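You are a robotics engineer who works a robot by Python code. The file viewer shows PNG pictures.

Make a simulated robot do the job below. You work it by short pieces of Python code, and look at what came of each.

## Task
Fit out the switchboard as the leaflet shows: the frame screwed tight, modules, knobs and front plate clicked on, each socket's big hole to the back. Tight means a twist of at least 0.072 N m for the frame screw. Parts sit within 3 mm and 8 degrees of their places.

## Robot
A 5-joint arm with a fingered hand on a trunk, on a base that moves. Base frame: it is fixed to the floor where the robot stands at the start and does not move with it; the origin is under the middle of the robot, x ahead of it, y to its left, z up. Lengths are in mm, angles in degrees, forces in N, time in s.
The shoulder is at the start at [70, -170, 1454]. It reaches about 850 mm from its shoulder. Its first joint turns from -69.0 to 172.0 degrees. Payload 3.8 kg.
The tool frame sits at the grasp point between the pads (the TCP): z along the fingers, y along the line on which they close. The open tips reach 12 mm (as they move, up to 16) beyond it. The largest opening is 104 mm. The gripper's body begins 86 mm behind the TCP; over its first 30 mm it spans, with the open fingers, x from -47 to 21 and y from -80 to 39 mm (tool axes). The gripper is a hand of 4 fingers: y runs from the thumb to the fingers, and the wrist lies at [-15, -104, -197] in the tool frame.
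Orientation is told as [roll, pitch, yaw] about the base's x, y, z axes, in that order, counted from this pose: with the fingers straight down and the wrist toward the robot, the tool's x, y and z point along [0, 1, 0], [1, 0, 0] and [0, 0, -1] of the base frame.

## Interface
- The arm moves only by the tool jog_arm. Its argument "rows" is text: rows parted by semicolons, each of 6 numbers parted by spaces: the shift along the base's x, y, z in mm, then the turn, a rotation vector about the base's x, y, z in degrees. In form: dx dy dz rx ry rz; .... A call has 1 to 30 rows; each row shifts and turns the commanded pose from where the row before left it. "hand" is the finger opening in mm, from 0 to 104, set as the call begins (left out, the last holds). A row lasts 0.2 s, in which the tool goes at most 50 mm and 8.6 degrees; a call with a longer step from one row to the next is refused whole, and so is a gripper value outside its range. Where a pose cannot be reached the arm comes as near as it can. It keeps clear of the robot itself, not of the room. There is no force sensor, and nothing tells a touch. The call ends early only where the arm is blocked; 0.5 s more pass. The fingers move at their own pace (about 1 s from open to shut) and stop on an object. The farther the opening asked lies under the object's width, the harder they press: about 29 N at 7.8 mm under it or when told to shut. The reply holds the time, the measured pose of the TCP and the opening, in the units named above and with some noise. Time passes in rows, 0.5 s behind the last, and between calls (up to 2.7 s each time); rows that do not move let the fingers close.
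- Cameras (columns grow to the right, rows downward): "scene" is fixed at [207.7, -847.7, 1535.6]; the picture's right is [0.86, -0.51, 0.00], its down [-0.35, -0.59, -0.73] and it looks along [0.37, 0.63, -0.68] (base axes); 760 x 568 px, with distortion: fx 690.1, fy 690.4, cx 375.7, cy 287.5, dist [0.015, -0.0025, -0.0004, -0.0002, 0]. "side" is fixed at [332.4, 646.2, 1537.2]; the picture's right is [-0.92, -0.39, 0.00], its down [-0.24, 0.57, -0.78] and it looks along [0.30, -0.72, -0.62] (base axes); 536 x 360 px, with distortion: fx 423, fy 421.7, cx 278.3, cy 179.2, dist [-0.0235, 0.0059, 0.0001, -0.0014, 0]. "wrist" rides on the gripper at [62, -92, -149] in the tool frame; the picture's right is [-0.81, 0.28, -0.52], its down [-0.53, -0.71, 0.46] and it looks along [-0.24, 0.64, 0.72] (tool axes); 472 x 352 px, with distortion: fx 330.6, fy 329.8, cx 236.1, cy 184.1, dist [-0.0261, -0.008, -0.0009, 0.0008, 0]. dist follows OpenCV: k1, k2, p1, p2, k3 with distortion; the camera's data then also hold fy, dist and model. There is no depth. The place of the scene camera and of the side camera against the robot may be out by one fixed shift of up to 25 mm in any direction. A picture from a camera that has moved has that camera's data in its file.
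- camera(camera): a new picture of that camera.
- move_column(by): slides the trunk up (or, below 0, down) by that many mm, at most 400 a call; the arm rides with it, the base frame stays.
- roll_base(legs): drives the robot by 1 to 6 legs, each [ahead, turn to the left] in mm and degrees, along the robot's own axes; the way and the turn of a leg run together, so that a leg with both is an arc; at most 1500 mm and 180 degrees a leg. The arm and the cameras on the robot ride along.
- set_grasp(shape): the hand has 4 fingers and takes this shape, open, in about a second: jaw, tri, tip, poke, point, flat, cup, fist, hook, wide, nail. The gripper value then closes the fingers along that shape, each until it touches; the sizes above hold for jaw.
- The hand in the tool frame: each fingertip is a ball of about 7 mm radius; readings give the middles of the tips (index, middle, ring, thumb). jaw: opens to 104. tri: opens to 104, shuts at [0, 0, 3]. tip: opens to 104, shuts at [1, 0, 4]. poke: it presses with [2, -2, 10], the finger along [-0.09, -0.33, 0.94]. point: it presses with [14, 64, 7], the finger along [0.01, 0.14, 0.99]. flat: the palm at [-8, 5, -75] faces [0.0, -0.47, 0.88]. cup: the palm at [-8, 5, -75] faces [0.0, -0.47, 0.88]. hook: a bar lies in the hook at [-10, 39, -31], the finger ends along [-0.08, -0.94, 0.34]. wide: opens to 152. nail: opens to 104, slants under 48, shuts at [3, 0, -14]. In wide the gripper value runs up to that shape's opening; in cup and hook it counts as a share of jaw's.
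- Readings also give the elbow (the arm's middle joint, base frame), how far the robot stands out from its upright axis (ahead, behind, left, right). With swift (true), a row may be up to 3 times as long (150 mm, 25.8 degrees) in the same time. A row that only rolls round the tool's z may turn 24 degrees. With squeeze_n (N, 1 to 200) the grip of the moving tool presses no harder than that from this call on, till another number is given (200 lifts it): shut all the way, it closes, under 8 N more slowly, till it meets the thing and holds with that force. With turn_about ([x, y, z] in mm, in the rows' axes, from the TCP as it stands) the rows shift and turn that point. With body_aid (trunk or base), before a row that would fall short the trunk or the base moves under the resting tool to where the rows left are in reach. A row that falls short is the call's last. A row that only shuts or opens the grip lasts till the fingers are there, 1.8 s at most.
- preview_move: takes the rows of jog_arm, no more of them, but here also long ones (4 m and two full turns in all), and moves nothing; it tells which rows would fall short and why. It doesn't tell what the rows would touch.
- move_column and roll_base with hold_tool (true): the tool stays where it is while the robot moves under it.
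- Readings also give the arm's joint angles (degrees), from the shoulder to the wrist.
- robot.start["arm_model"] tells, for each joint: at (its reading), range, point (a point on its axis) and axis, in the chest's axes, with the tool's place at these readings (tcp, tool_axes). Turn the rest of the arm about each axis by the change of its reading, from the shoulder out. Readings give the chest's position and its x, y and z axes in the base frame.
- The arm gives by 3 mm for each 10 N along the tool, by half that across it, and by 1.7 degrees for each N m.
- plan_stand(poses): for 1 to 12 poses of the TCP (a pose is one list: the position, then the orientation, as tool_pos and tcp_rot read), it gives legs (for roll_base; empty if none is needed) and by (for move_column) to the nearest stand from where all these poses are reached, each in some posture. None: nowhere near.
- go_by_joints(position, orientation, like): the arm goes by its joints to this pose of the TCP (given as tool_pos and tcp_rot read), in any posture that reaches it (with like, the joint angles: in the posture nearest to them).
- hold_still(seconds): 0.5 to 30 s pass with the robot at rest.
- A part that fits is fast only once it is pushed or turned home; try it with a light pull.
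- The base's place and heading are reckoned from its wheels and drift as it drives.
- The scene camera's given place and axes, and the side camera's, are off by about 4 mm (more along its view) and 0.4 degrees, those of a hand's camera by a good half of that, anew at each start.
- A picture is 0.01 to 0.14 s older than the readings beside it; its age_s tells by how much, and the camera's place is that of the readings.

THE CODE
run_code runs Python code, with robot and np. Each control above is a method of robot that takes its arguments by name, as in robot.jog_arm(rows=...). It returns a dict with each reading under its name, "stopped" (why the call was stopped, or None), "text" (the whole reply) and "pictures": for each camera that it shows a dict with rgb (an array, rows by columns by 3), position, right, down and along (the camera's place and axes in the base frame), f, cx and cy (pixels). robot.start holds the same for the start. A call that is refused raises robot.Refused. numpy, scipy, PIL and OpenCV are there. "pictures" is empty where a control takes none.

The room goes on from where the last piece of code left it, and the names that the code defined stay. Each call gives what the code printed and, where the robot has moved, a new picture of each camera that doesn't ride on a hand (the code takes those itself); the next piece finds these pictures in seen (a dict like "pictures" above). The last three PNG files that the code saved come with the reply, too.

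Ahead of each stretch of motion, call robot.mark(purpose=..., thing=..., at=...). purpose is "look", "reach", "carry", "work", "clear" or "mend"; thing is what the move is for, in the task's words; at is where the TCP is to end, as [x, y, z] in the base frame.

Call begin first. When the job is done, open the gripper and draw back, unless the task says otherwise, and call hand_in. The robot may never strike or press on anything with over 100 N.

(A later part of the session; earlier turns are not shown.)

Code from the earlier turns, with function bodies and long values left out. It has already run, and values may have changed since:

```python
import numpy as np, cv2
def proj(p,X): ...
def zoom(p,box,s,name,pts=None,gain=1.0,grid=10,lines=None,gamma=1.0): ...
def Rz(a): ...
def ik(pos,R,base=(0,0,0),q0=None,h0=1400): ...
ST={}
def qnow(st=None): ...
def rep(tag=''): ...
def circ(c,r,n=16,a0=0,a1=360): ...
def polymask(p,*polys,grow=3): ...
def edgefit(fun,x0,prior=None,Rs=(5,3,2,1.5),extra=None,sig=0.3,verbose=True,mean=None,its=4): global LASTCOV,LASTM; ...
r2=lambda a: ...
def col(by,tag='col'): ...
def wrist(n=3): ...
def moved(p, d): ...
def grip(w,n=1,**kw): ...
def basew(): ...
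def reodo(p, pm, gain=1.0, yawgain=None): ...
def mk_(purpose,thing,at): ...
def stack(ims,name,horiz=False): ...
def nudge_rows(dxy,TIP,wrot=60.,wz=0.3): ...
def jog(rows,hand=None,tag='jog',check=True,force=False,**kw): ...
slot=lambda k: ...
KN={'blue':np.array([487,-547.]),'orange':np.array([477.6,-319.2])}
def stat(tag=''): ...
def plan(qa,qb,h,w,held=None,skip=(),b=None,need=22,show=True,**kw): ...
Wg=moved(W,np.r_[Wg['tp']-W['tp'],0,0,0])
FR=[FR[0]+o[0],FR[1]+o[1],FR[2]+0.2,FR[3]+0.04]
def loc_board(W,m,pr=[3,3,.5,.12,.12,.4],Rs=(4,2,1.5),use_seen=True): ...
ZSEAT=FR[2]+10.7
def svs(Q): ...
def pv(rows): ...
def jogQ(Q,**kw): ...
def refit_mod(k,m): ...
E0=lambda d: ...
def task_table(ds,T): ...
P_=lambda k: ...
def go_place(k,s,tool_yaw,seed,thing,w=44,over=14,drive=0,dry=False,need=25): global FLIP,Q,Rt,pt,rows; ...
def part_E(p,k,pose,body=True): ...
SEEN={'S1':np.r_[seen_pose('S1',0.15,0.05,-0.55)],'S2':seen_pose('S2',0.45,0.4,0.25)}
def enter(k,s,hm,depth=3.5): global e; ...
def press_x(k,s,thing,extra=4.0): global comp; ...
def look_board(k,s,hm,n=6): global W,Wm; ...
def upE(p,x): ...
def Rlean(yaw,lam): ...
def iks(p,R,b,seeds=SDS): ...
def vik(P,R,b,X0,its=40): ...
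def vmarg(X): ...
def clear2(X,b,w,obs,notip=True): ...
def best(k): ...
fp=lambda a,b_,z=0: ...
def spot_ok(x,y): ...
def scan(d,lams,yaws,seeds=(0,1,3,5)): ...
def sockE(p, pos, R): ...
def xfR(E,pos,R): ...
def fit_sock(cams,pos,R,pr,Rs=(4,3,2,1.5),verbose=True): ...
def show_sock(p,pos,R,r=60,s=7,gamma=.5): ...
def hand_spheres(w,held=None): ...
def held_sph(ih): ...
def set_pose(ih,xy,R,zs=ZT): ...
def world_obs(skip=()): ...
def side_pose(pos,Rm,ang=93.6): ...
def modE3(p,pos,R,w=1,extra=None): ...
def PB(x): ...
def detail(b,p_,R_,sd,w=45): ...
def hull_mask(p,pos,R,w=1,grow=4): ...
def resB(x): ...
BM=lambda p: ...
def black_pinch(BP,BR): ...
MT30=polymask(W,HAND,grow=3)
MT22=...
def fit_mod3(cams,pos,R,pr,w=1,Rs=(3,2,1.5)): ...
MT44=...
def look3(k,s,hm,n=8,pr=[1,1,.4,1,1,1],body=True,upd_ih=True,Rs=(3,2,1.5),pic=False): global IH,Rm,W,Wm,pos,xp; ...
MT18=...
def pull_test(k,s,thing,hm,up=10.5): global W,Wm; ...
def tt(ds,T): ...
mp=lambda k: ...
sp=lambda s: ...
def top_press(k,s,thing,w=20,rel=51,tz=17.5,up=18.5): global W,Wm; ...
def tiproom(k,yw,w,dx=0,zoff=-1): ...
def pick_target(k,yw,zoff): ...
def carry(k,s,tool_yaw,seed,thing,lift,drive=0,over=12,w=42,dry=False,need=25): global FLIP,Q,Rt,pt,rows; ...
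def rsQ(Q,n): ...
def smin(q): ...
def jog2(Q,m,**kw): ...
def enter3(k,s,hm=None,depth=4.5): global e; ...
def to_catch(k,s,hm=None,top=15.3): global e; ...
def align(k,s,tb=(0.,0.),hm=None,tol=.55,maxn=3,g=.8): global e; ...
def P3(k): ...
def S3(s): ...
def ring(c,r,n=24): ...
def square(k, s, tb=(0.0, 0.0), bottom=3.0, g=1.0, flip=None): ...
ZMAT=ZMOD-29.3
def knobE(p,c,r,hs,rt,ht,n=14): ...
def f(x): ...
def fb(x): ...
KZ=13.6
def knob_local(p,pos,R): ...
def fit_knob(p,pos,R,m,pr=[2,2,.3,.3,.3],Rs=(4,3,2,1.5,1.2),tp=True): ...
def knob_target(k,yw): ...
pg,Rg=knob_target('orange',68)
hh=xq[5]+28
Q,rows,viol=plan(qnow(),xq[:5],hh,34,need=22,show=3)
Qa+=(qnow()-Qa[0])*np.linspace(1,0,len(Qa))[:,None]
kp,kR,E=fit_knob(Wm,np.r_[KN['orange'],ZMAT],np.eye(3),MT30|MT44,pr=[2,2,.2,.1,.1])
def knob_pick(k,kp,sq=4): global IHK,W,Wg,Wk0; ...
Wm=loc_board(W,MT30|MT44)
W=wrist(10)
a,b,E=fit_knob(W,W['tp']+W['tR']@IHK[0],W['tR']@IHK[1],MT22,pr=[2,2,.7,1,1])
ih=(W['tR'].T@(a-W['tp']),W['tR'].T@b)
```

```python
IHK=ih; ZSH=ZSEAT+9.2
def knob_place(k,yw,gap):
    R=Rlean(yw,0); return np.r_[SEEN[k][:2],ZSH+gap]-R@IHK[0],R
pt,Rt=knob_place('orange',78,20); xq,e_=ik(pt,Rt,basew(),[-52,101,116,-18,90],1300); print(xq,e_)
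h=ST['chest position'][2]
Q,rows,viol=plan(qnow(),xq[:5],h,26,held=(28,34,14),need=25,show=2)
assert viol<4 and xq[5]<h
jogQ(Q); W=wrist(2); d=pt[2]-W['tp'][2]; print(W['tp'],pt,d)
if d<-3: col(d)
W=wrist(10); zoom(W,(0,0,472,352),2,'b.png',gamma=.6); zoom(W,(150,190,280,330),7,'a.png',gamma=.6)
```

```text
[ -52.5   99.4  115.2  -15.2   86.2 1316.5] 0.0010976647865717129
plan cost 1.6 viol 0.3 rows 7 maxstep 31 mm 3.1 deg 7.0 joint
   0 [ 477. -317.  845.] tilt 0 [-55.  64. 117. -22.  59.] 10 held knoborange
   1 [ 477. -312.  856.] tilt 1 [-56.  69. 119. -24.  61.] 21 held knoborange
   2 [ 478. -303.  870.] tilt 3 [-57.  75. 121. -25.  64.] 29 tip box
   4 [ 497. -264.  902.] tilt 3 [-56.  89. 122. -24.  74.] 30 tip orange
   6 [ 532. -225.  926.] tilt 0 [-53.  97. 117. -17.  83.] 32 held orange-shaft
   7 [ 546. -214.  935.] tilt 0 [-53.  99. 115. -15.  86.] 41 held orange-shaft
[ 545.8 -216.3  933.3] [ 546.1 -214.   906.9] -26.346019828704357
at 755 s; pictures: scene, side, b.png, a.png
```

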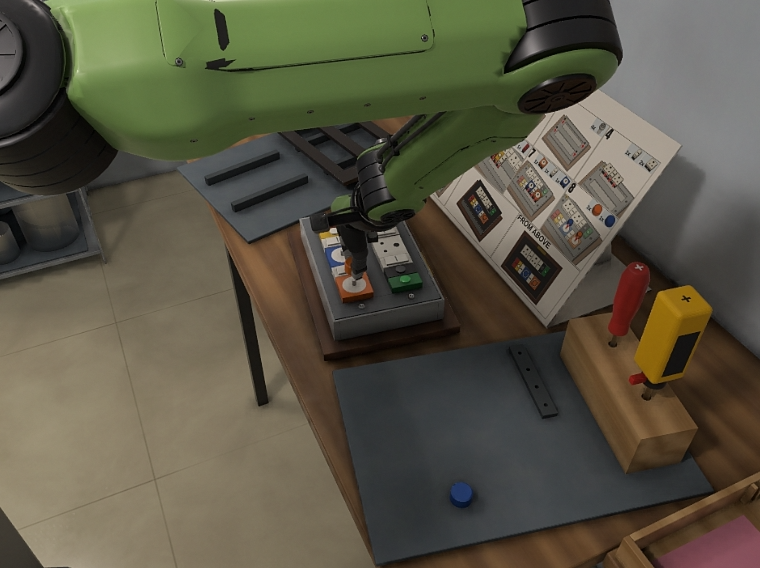

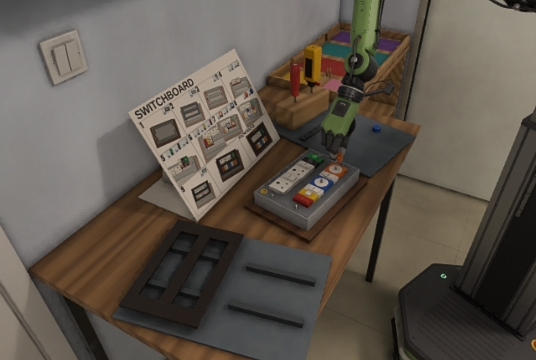

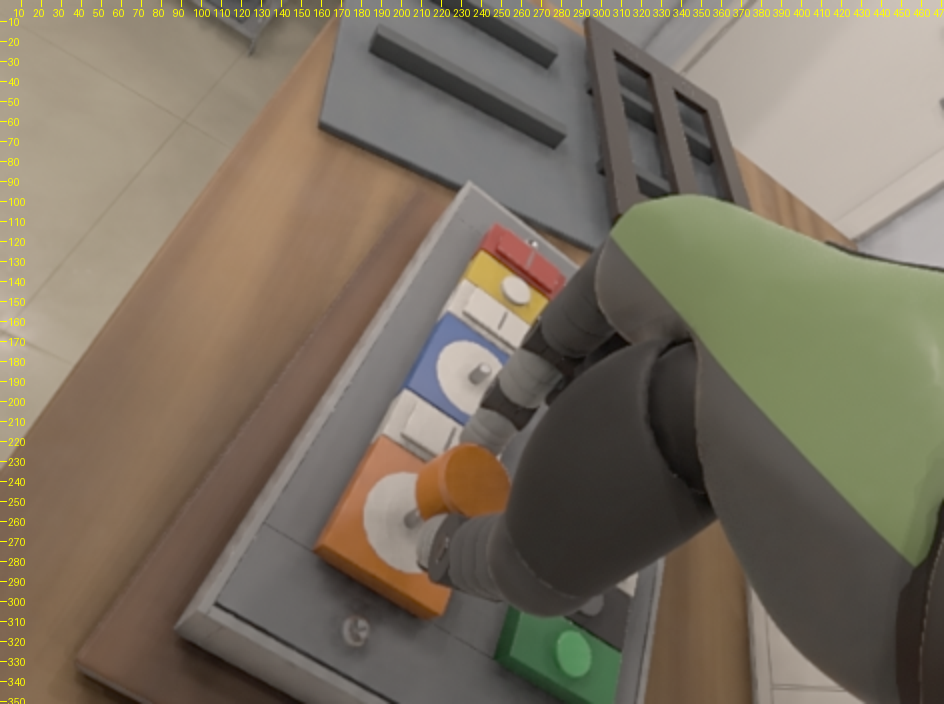

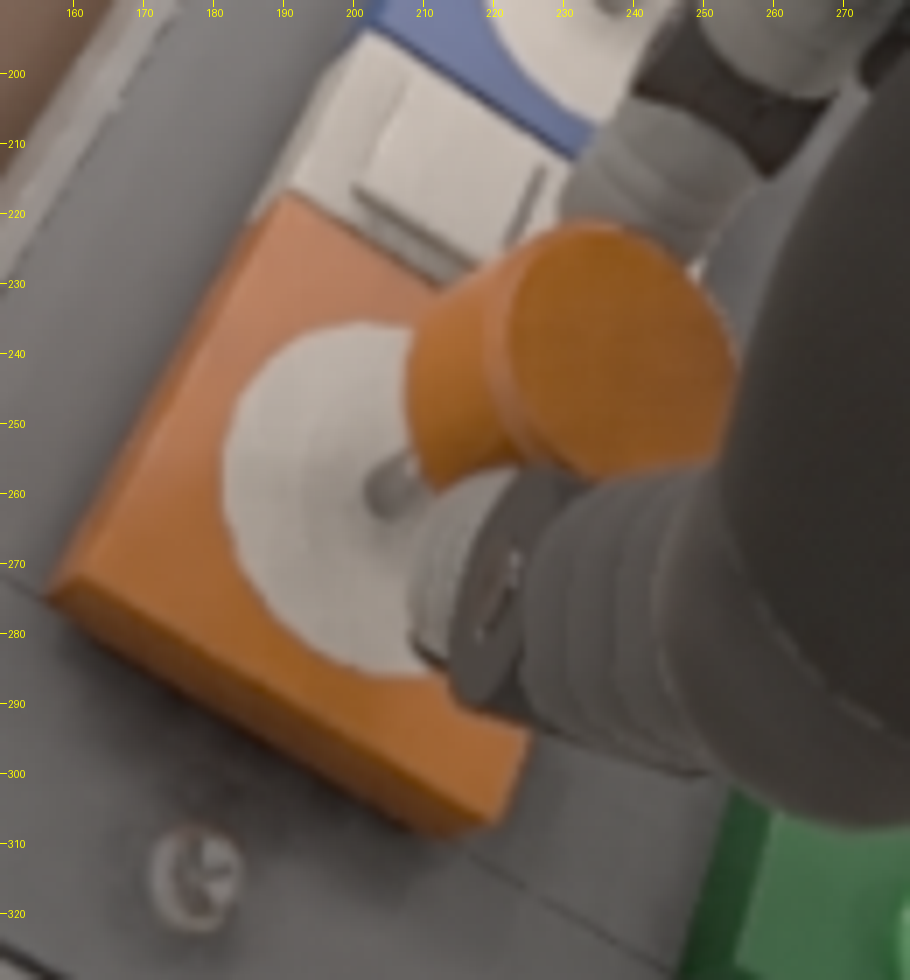

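```python
def knob_mask(p,pos,R,grow=3):
    C=np.vstack([circ((0,0,0),12.6,16)[:,:3],circ((0,0,15.2),12.6,16)[:,:3]])@R.T+pos
    return polymask(p,cv2.convexHull(proj(p,C).astype(np.int32))[:,0],grow=grow)
RD=16.9
def look_knob(k,hm,n=10,pr=[.7,.7,.5,1,1],upd_ih=True,pic=True,freeR=False):
    global W,Wm,IHK,kpos,kR,DC,RD
    W=wrist(n); km=knob_mask(W,W['tp']+W['tR']@IHK[0],W['tR']@IHK[1]); Wm=loc_board(W,hm|km)
    x=edgefit(lambda x:[(Wm,circ((x[0],x[1],ZSEAT+.3),x[2],48),0,hm|km)],np.r_[SEEN[k][:2],RD],[1,1,1 if freeR else .02],Rs=(3,2,1.5,1.2)); DC=x[:2]
    if freeR: RD=x[2]
    print('disc',r2(x),'off model',r2(x[:2]-SEEN[k][:2]))
    kpos,kR,E=fit_knob(Wm,Wm['tp']+Wm['tR']@IHK[0],Wm['tR']@IHK[1],hm,pr=pr,Rs=(3,2))
    ih=(Wm['tR'].T@(kpos-Wm['tp']),Wm['tR'].T@kR)
    if upd_ih: IHK=ih
    Rf=Rz(FR[3]); e=Rf.T@(kpos-np.r_[DC,ZSH]); print('knob bottom vs shaft top',r2(e),'lean',r2(np.degrees((Rf.T@kR[:,2])[:2])),'in hand',r2(ih[0]),'tcp over face',r2(Wm['tp'][2]-ZSEAT))
    if pic: zoom(Wm,(160,195,270,310),8,'a.png',gamma=.6,pts=proj(Wm,np.vstack([E[:,:3],circ((*DC,ZSEAT+.3),x[2],36)[:,:3],circ((*DC,ZSEAT+.3),3,10)[:,:3]])))
    return e
e=look_knob('orange',MT22,freeR=True)
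```

```text
fit (138, 125)
[-0.28, 0.45, 0.07, -0.07, -0.02, -0.15] tcp [ 545.5 -215.4  906.9] [-0.1  0.1 77.9]
fit [(21, 21)]
disc [548.0, -209.89, 16.95] off model [0.02, -0.03]
fit [(10, 8), (6, 5), (8, 8)]
knob [547.45, -211.53, 893.07] d [-0.06, -0.24, -0.1, 0.14, -0.24] sd [0.2, 0.25, 0.45, 0.59, 0.41]
knob bottom vs shaft top [-0.11, -1.73, 19.87] lean [1.12, -0.69] in hand [-1.05, 4.26, 13.85] tcp over face 42.93
at 755 s; pictures: a.png
```

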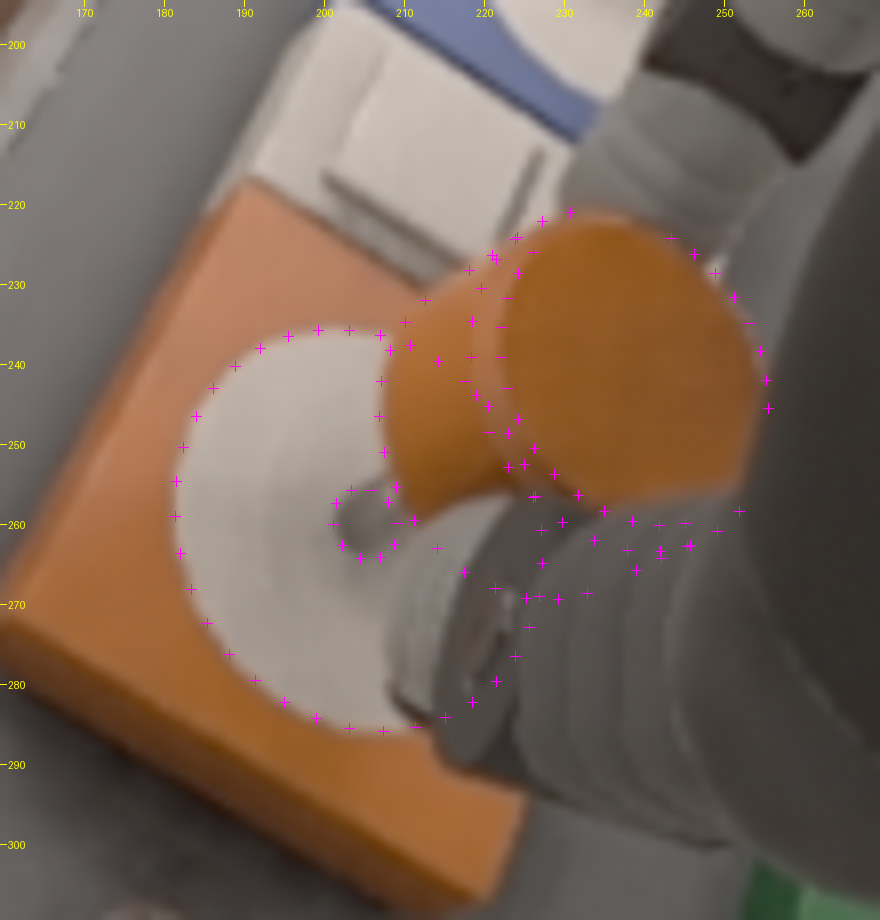

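```python
def nudge_knob(e,g=.85):
    d=Rz(FR[3])@np.r_[-e[0],-e[1],0]*g; rows,dq,dt=nudge_rows(d[:2],IHK[0]); print('nudge',r2(d),r2(rows)); jog(rows); return dt[2]
reodo(W,Wm,.6,.2)
dz=nudge_knob(e); col(-(e[2]+dz-2.5))
e=look_knob('orange',MT22,pr=[.4,.4,.3,.7,.7],upd_ih=False); print(ST['fingertips'])
```

```text
nudge [0.47, 1.4, 0.0] [[0.45, 1.36, 1.15, 0.14, -0.05, 0.04]]
fit (140, 131)
[-0.48, 1.06, 0.18, -0.02, -0.0, -0.15] tcp [ 545.8 -213.6  891.2] [-0.2  0.1 77.9]
fit [(16, 16)]
disc [547.9, -209.99, 16.95] off model [-0.08, -0.13]
fit [(10, 10), (7, 6), (8, 8)]
knob [547.65, -209.47, 877.35] d [-0.09, 0.13, 0.01, 0.35, 0.13] sd [0.13, 0.16, 0.27, 0.48, 0.36]
knob bottom vs shaft top [-0.38, 0.43, 4.15] lean [1.25, -1.02] in hand [-0.9, 4.42, 13.84] tcp over face 27.19
[[-0.4, 21.7, 4.2], [-9.0, -4.4, -54.5], [-25.4, -6.1, -62.2], [0.7, -16.2, 3.1]]
at 757 s; pictures: scene, side, a.png
```

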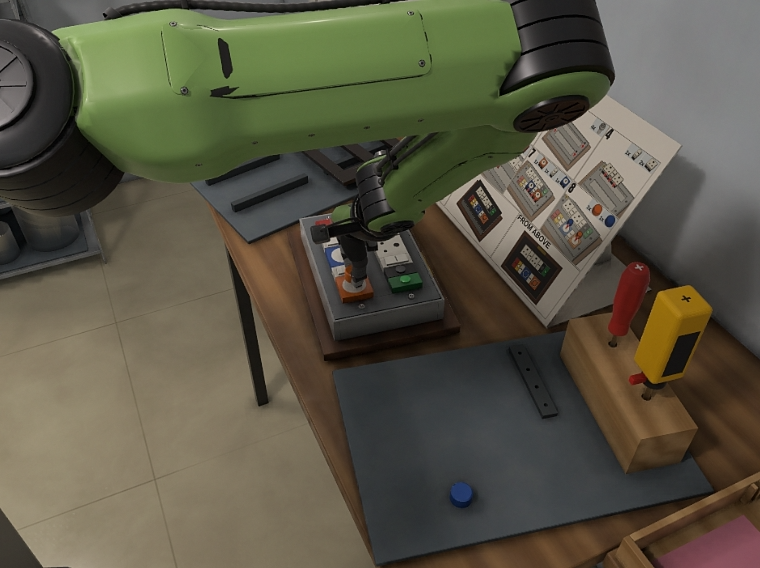

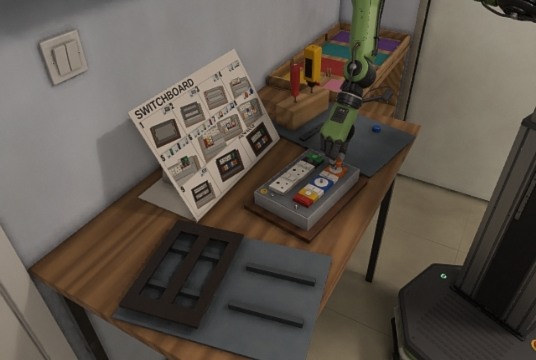

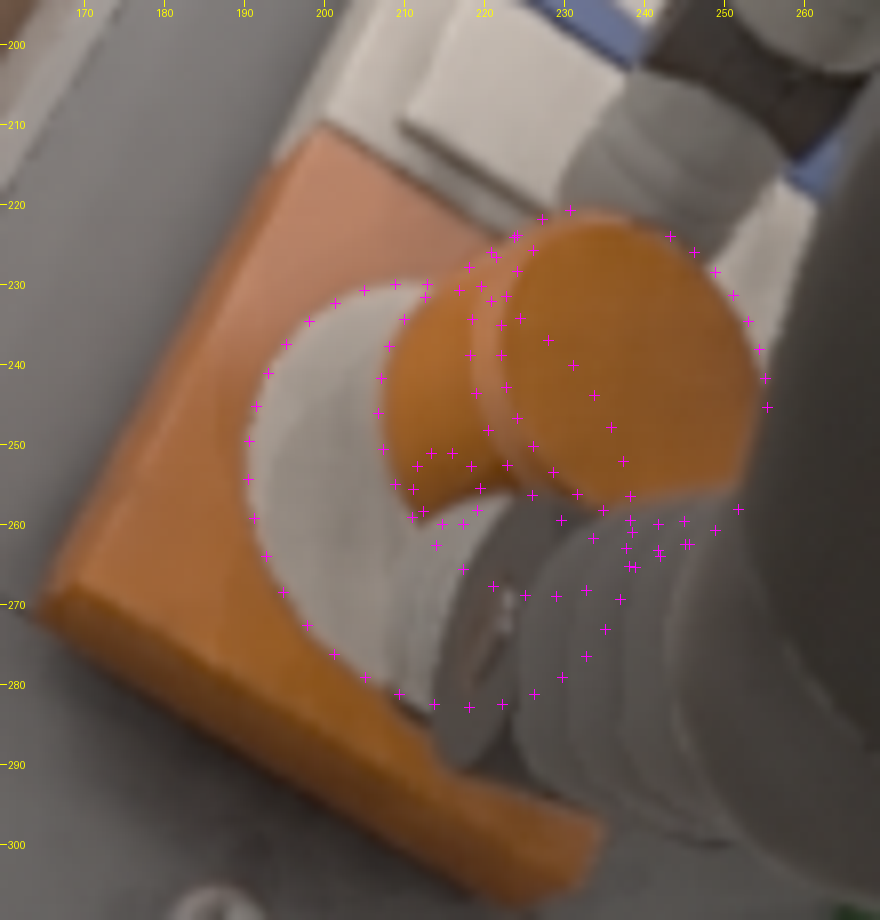

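```python
Wp=Wm; z1=Wm['tp'][2]; dd=e[2]+3.2; col(-dd); stat()
e=look_knob('orange',MT22,pr=[1,1,1.,2,2],upd_ih=False,pic=False); print('compression',dd-(z1-Wm['tp'][2]))
stack([zoom(p,(170,195,270,310),8,None,gamma=.55) for p in (Wp,Wm)],'a.png',True)
```

```text
t 757.4 z 883.8 rot [-0.1, 0.0, 78.2] gap 21.6 tips [0.1, 16.6, 3.9] [-9.0, -4.4, -54.5] [0.7, -13.4, 1.9] trunk 195.0
fit (143, 131)
[0.04, 0.76, 0.04, -0.1, -0.05, -0.09] tcp [ 545.4 -214.   883.6] [-0.1  0.1 77.9]
fit [(15, 15)]
disc [547.99, -209.9, 16.95] off model [0.0, -0.05]
fit [(10, 9), (7, 6), (9, 8)]
knob [547.51, -209.37, 870.01] d [0.01, 0.73, 0.31, -0.08, -0.84] sd [0.36, 0.42, 0.82, 0.62, 0.42]
knob bottom vs shaft top [-0.6, 0.39, -3.19] lean [0.25, -0.83] in hand [-1.06, 4.99, 13.54] tcp over face 19.56
compression -0.2796045808066081
at 758 s; pictures: scene, side, a.png
```

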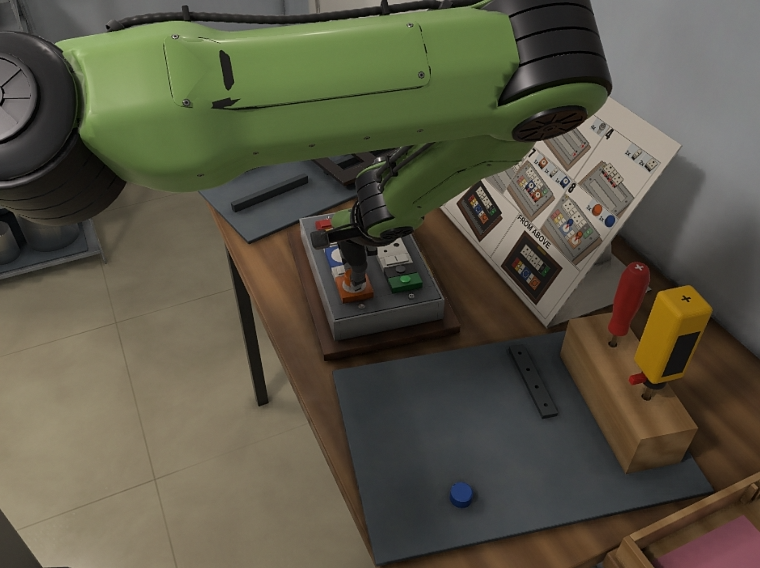

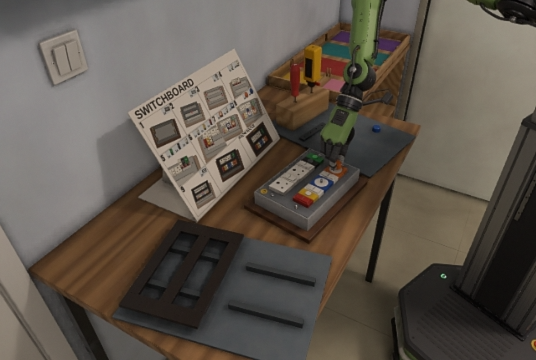

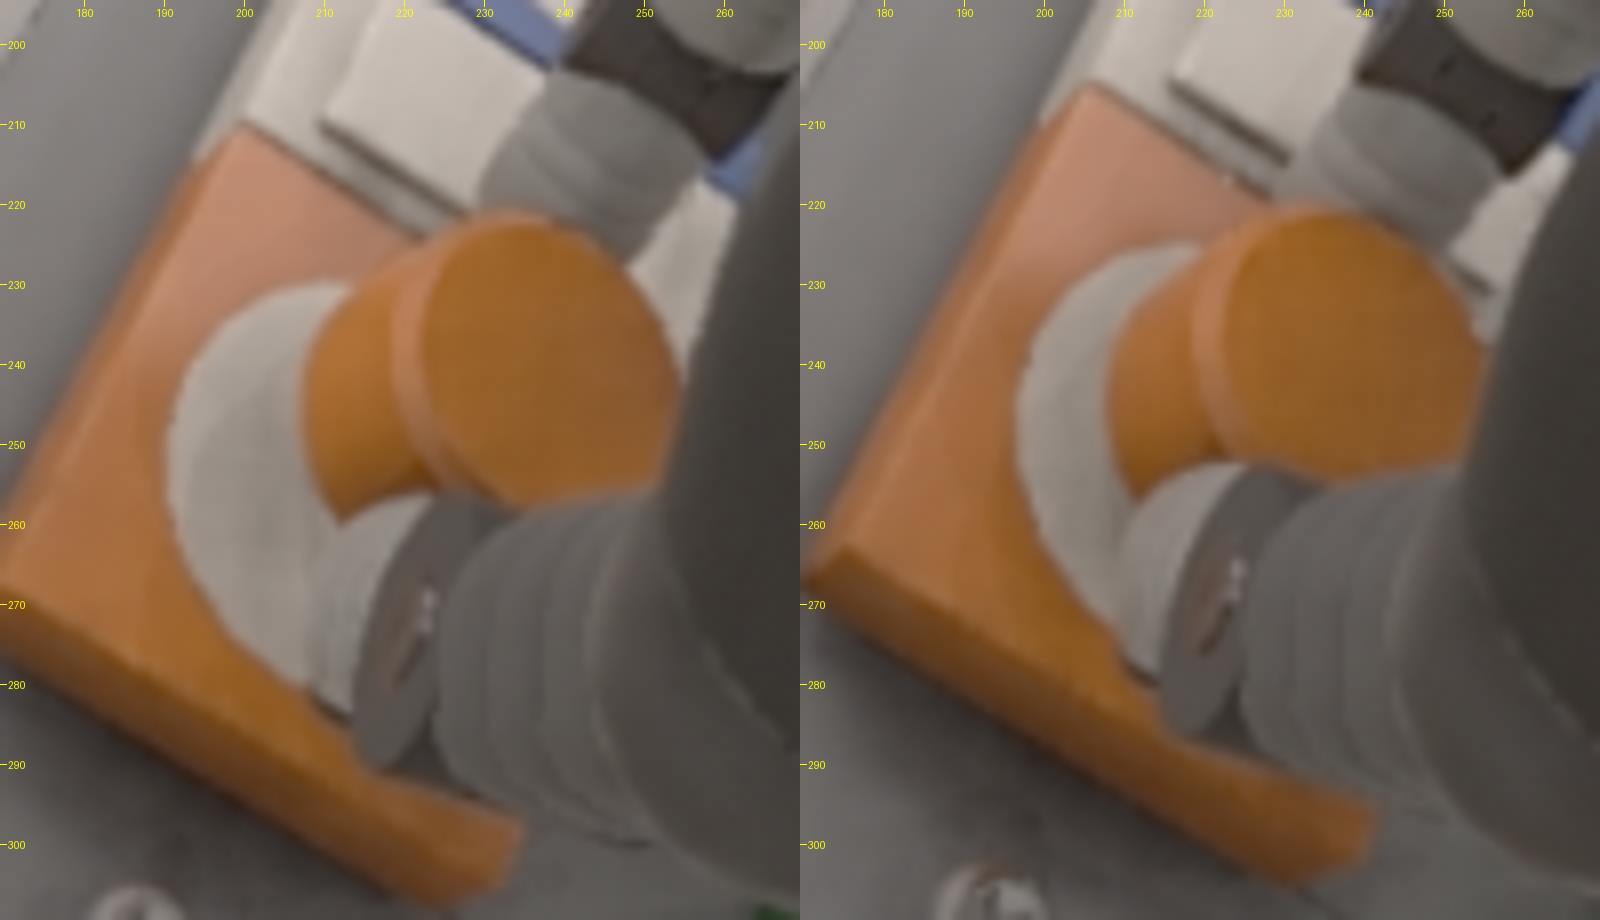

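```python
Wp=Wm; z1=Wm['tp'][2]; dd=4.2; col(-dd); stat()
e=look_knob('orange',MT22,pr=[1,1,1.5,2,2],upd_ih=False,pic=False); print('compression',dd-(z1-Wm['tp'][2]))
stack([zoom(p,(170,195,270,310),8,None,gamma=.55) for p in (Wp,Wm)],'a.png',True)
```

```text
t 758.3 z 879.0 rot [-0.1, 0.0, 78.3] gap 21.7 tips [0.5, 18.0, 2.7] [-9.0, -4.4, -54.5] [0.5, -13.0, 1.8] trunk 199.0
fit (136, 123)
[-0.23, 0.48, 0.21, -0.05, -0.04, -0.16] tcp [ 546.  -213.9  878.9] [-0.2  0.1 77.9]
fit [(15, 15)]
disc [547.88, -209.99, 16.95] off model [-0.11, -0.14]
fit [(9, 9), (7, 7), (8, 7)]
knob [548.38, -209.15, 865.78] d [-0.15, 1.05, 0.72, -0.87, -3.38] sd [0.46, 0.53, 1.03, 0.72, 0.45]
knob bottom vs shaft top [0.27, 0.94, -7.42] lean [-2.42, -0.72] in hand [-1.3, 5.23, 13.13] tcp over face 14.91
compression -0.4476159255264518
at 758 s; pictures: scene, side, a.png
```

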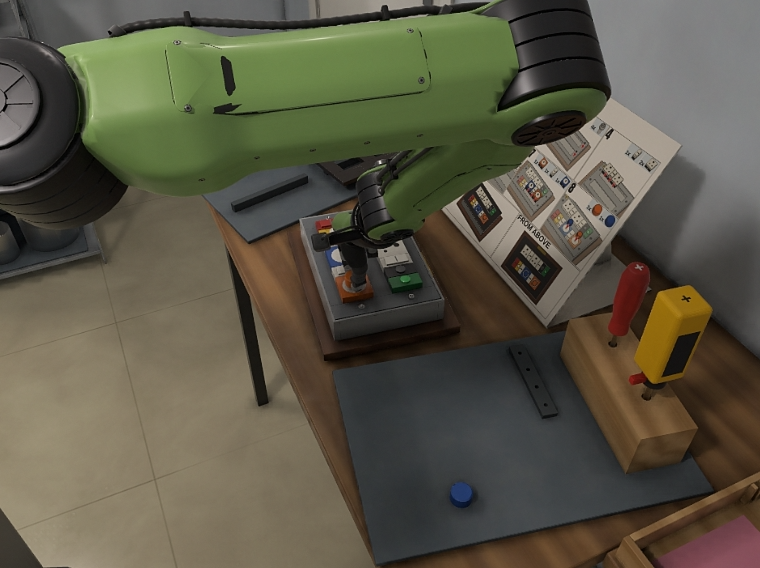

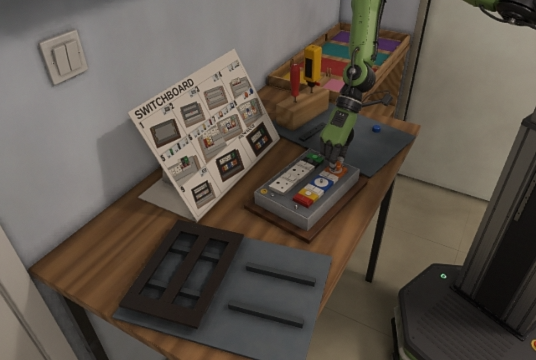

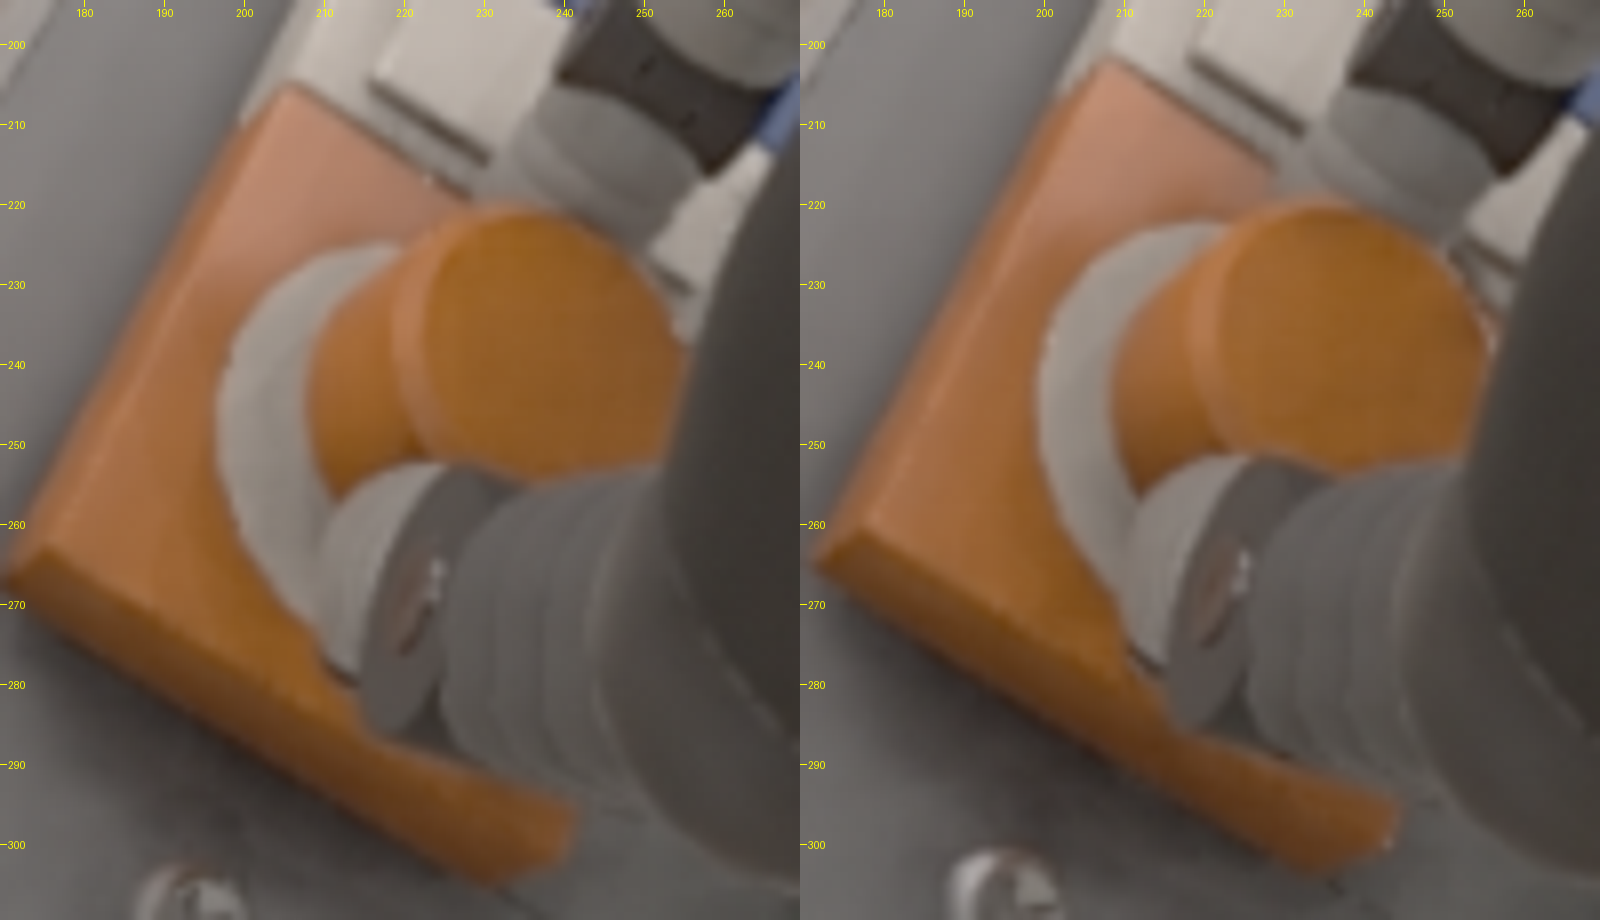

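```python
reodo(W,Wm,.6,.2)
def knob_top(k,thing):
    global W,Wm
    robot.mark(**mk_('work',thing+' (press it home from above)',np.r_[DC,ZSEAT+27]))
    d=np.r_[SEEN[k][:2],0]-Wm['tp']*[1,1,0]-Wm['tR']@[.6,-.2,0]*[1,1,0]
    grip(38,1); col(ZSEAT+35-Wm['tp'][2])
    rows,dq,dt=nudge_rows(d[:2],[0,0,10]); jog(np.vstack([rows,np.zeros((2,6))]),hand=4,squeeze_n=14); stat()
    W=wrist(8); km=knob_mask(W,np.r_[SEEN[k][:2],ZSEAT+1.5],np.eye(3)); Wm=loc_board(W,MT18|MT22|km)
    a,b,E=fit_knob(Wm,np.r_[SEEN[k][:2],ZSEAT+1.5],np.eye(3),MT18|MT22,pr=[.3,.3,1.5,1,1]); print('knob bottom over face',r2(a[2]-ZSEAT),'tool vs knob',r2(Wm['tR'].T@(a-Wm['tp'])))
    zoom(Wm,(170,200,270,310),8,'a.png',gamma=.6,pts=proj(Wm,E[:,:3]))
knob_top('orange','orange knob')
```

```text
grip 38 gap 37.8 tips [[0.4, 24.9, 3.4], [-9.2, -4.3, -47.9], [-24.8, -6.4, -56.8], [-0.3, -26.1, 2.7]] t 759.5
 t 761.5 z 902.2 rot [-0.3, -0.3, 78.1] gap 7.7 tips [0.6, 11.8, 5.2] [-8.9, -4.8, -46.8] [-0.1, -11.5, 3.6] trunk 179.0
fit (136, 127)
[0.77, -0.08, 0.68, 0.01, -0.04, -0.05] tcp [ 548.5 -210.6  902.3] [-0.3 -0.3 77.9]
fit [(16, 13), (10, 9), (8, 8)]
knob [547.79, -209.78, 864.06] d [-0.04, -0.06, -1.44, 0.75, 0.86] sd [0.18, 0.21, 0.49, 0.54, 0.39]
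knob bottom over face 0.06 tool vs knob [1.09, 0.4, 38.19]
at 762 s; pictures: scene, side, a.png
```

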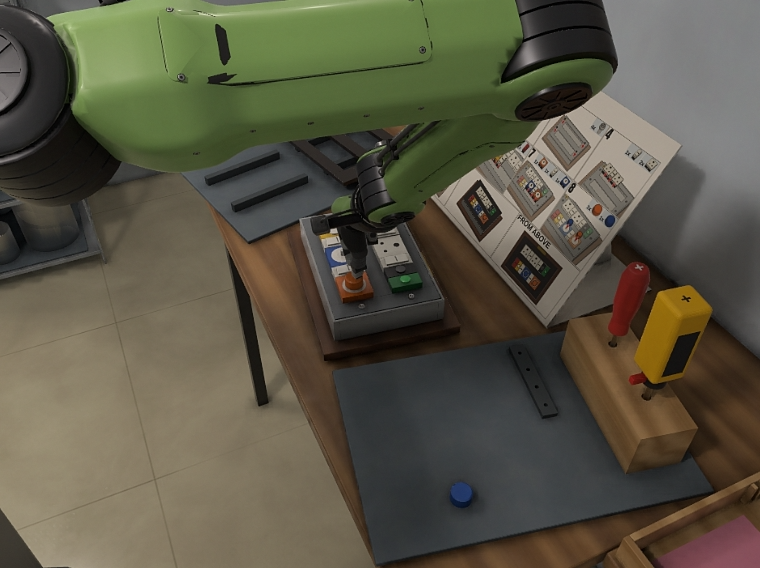

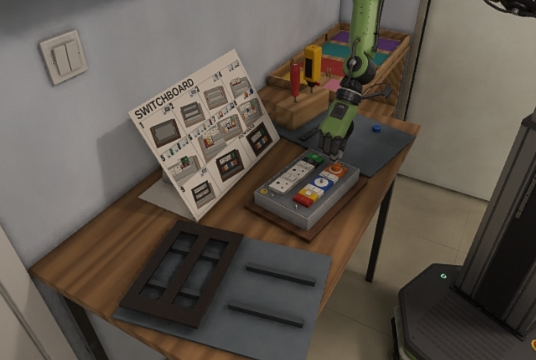

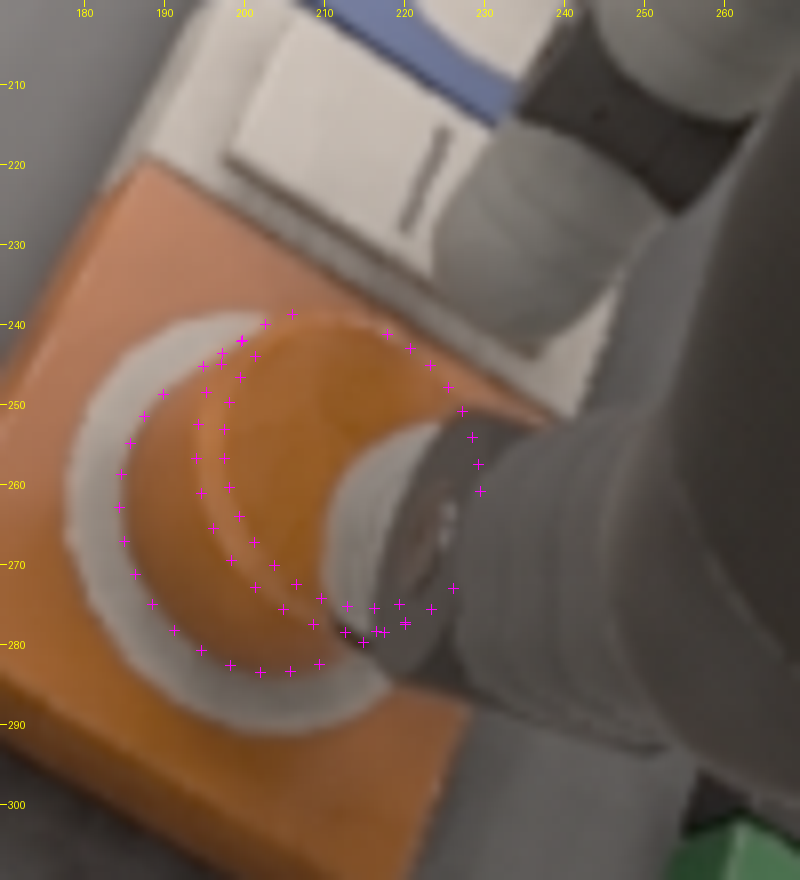

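```python
grip(0,1,squeeze_n=10)
def knob_press(tz=22.3):
    global W
    W=wrist(5); Wp=W; z1=W['tp'][2]; dd=z1-ZSEAT-tz; col(-dd); stat('press')
    W=wrist(5); print('tcp over face',W['tp'][2]-ZSEAT,'compression',dd-(z1-W['tp'][2]))
    stack([zoom(p,(170,195,270,310),8,None,gamma=.55) for p in (Wp,W)],'b.png',True)
if abs(ST['fingertips'][0][1])<9.5 and abs(ST['fingertips'][3][1])<9.5: knob_press()
```

```text
grip 0 gap 0.0 tips [[2.2, 2.0, 3.6], [-8.7, -4.3, -49.0], [-25.3, -7.5, -56.4], [0.8, -7.4, 3.1]] t 762.4
press t 764.0 z 891.6 rot [-0.4, -0.2, 78.4] gap 0.0 tips [2.4, 2.9, 4.7] [-8.7, -4.3, -49.0] [-2.4, -8.5, 3.6] trunk 194.0
tcp over face 27.039029599853052 compression 4.739029599853051
at 765 s; pictures: scene, side, b.png
```

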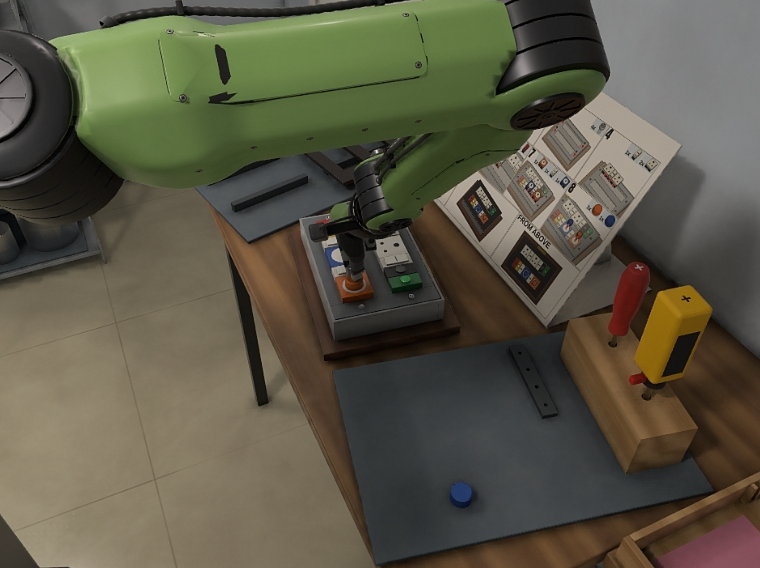

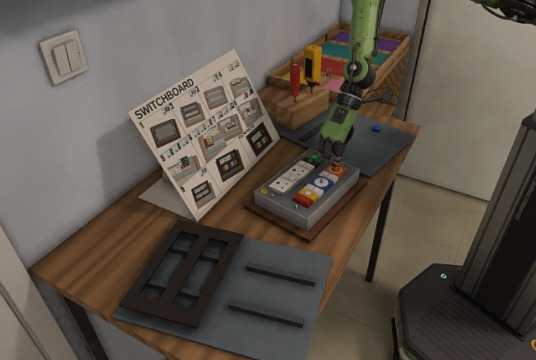

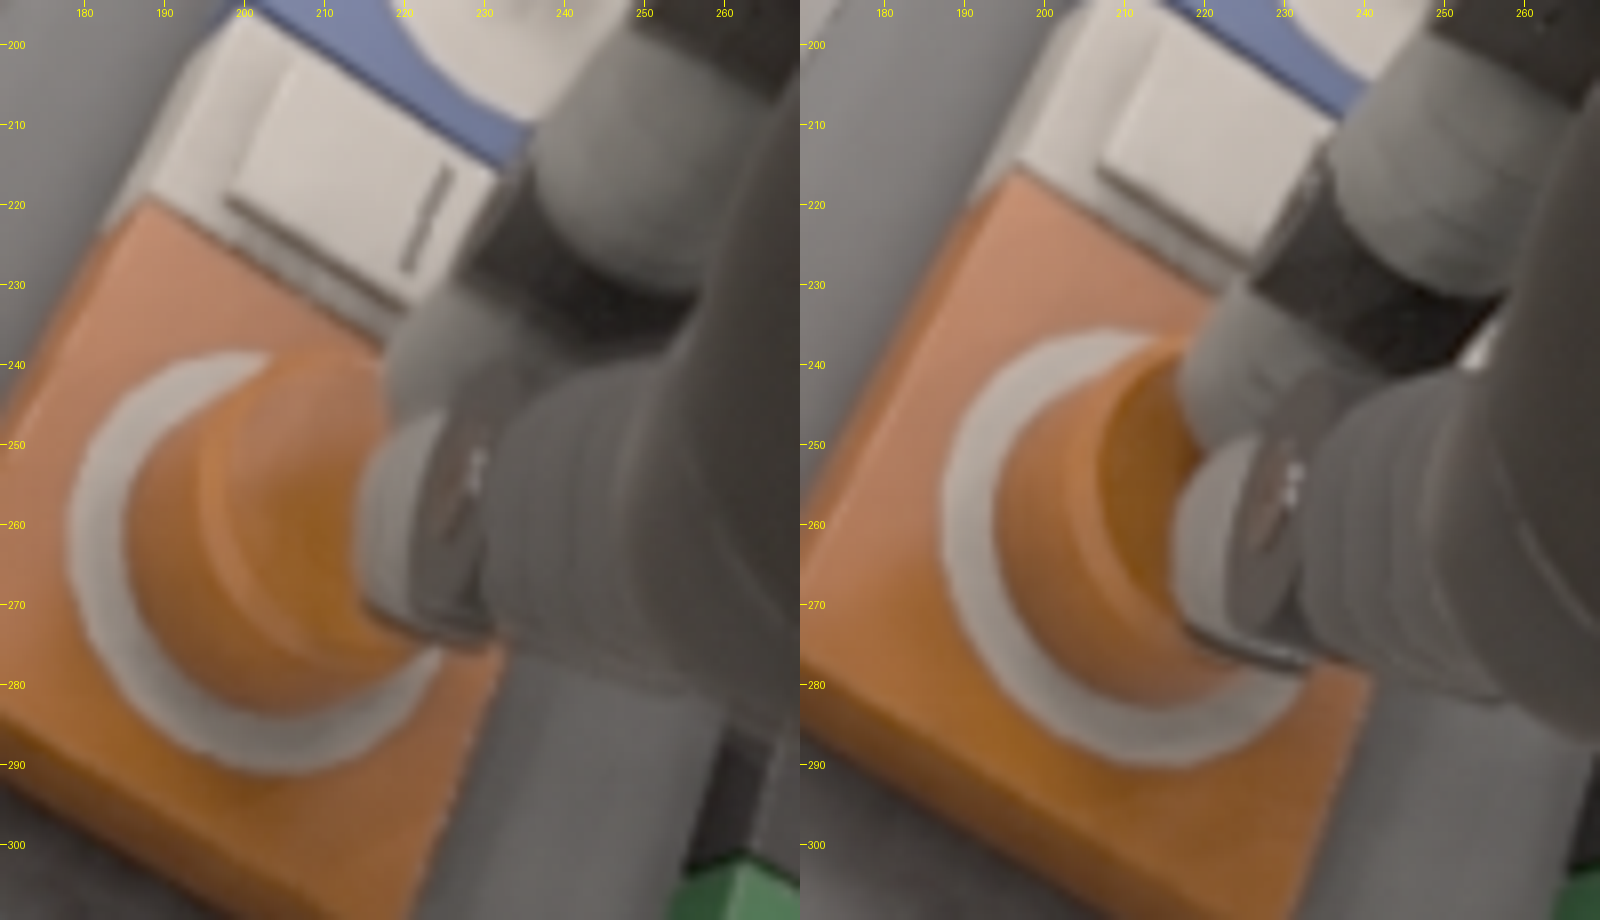

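```python
def knob_pull(k,thing,sq=1.5):
    global W,Wm
    robot.mark(**mk_('work',thing+' (light pull)',np.r_[SEEN[k][:2],ZSEAT+20]))
    col(10.5); grip(33,1,squeeze_n=8); W=wrist(3); col(-(W['tp'][2]-ZSEAT-15.5)); grip(0,1,squeeze_n=sq); W=wrist(5); z0=W['tp'][2]; Wp=W
    col(4.5); stat('pull'); W=wrist(8); print('tcp from',z0-ZSEAT,'to',W['tp'][2]-ZSEAT)
    stack([zoom(p,(170,195,270,310),8,None,gamma=.55) for p in (Wp,W)],'a.png',True)
    km=knob_mask(W,np.r_[SEEN[k][:2],ZSEAT+.5],np.eye(3)); Wm=loc_board(W,MT30|MT22|km)
    a,b,E=fit_knob(Wm,np.r_[SEEN[k][:2],ZSEAT+.5],np.eye(3),MT30|MT22,pr=[.3,.3,2,1,1]); print('knob bottom over face',r2(a[2]-ZSEAT))
knob_pull('orange','orange knob')
```

```text
grip 33 gap 32.2 tips [[-0.5, 23.2, 3.9], [-9.2, -3.9, -47.1], [-24.9, -7.2, -56.1], [0.1, -23.5, 2.5]] t 767.3
grip 0 gap 23.2 tips [[-0.5, 18.6, 3.0], [-8.2, -4.1, -48.6], [-24.9, -7.1, -57.6], [-0.1, -19.2, 2.5]] t 769.4
pull t 770.0 z 885.3 rot [-0.4, -0.4, 78.3] gap 23.2 tips [-0.5, 18.6, 3.0] [-7.8, -4.0, -50.9] [0.3, -17.9, 2.0] trunk 197.0
tcp from 16.23987002835679 to 20.701174196145644
fit (140, 129)
[0.0, -0.07, 0.11, -0.01, 0.04, -0.15] tcp [ 548.2 -210.9  884.8] [-0.3 -0.3 77.9]
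fit [(15, 14), (9, 9), (7, 7)]
knob [547.81, -209.67, 863.41] d [-0.03, 0.02, -1.09, 0.95, 0.87] sd [0.17, 0.2, 0.38, 0.59, 0.34]
knob bottom over face -0.59
at 770 s; pictures: scene, side, a.png
```

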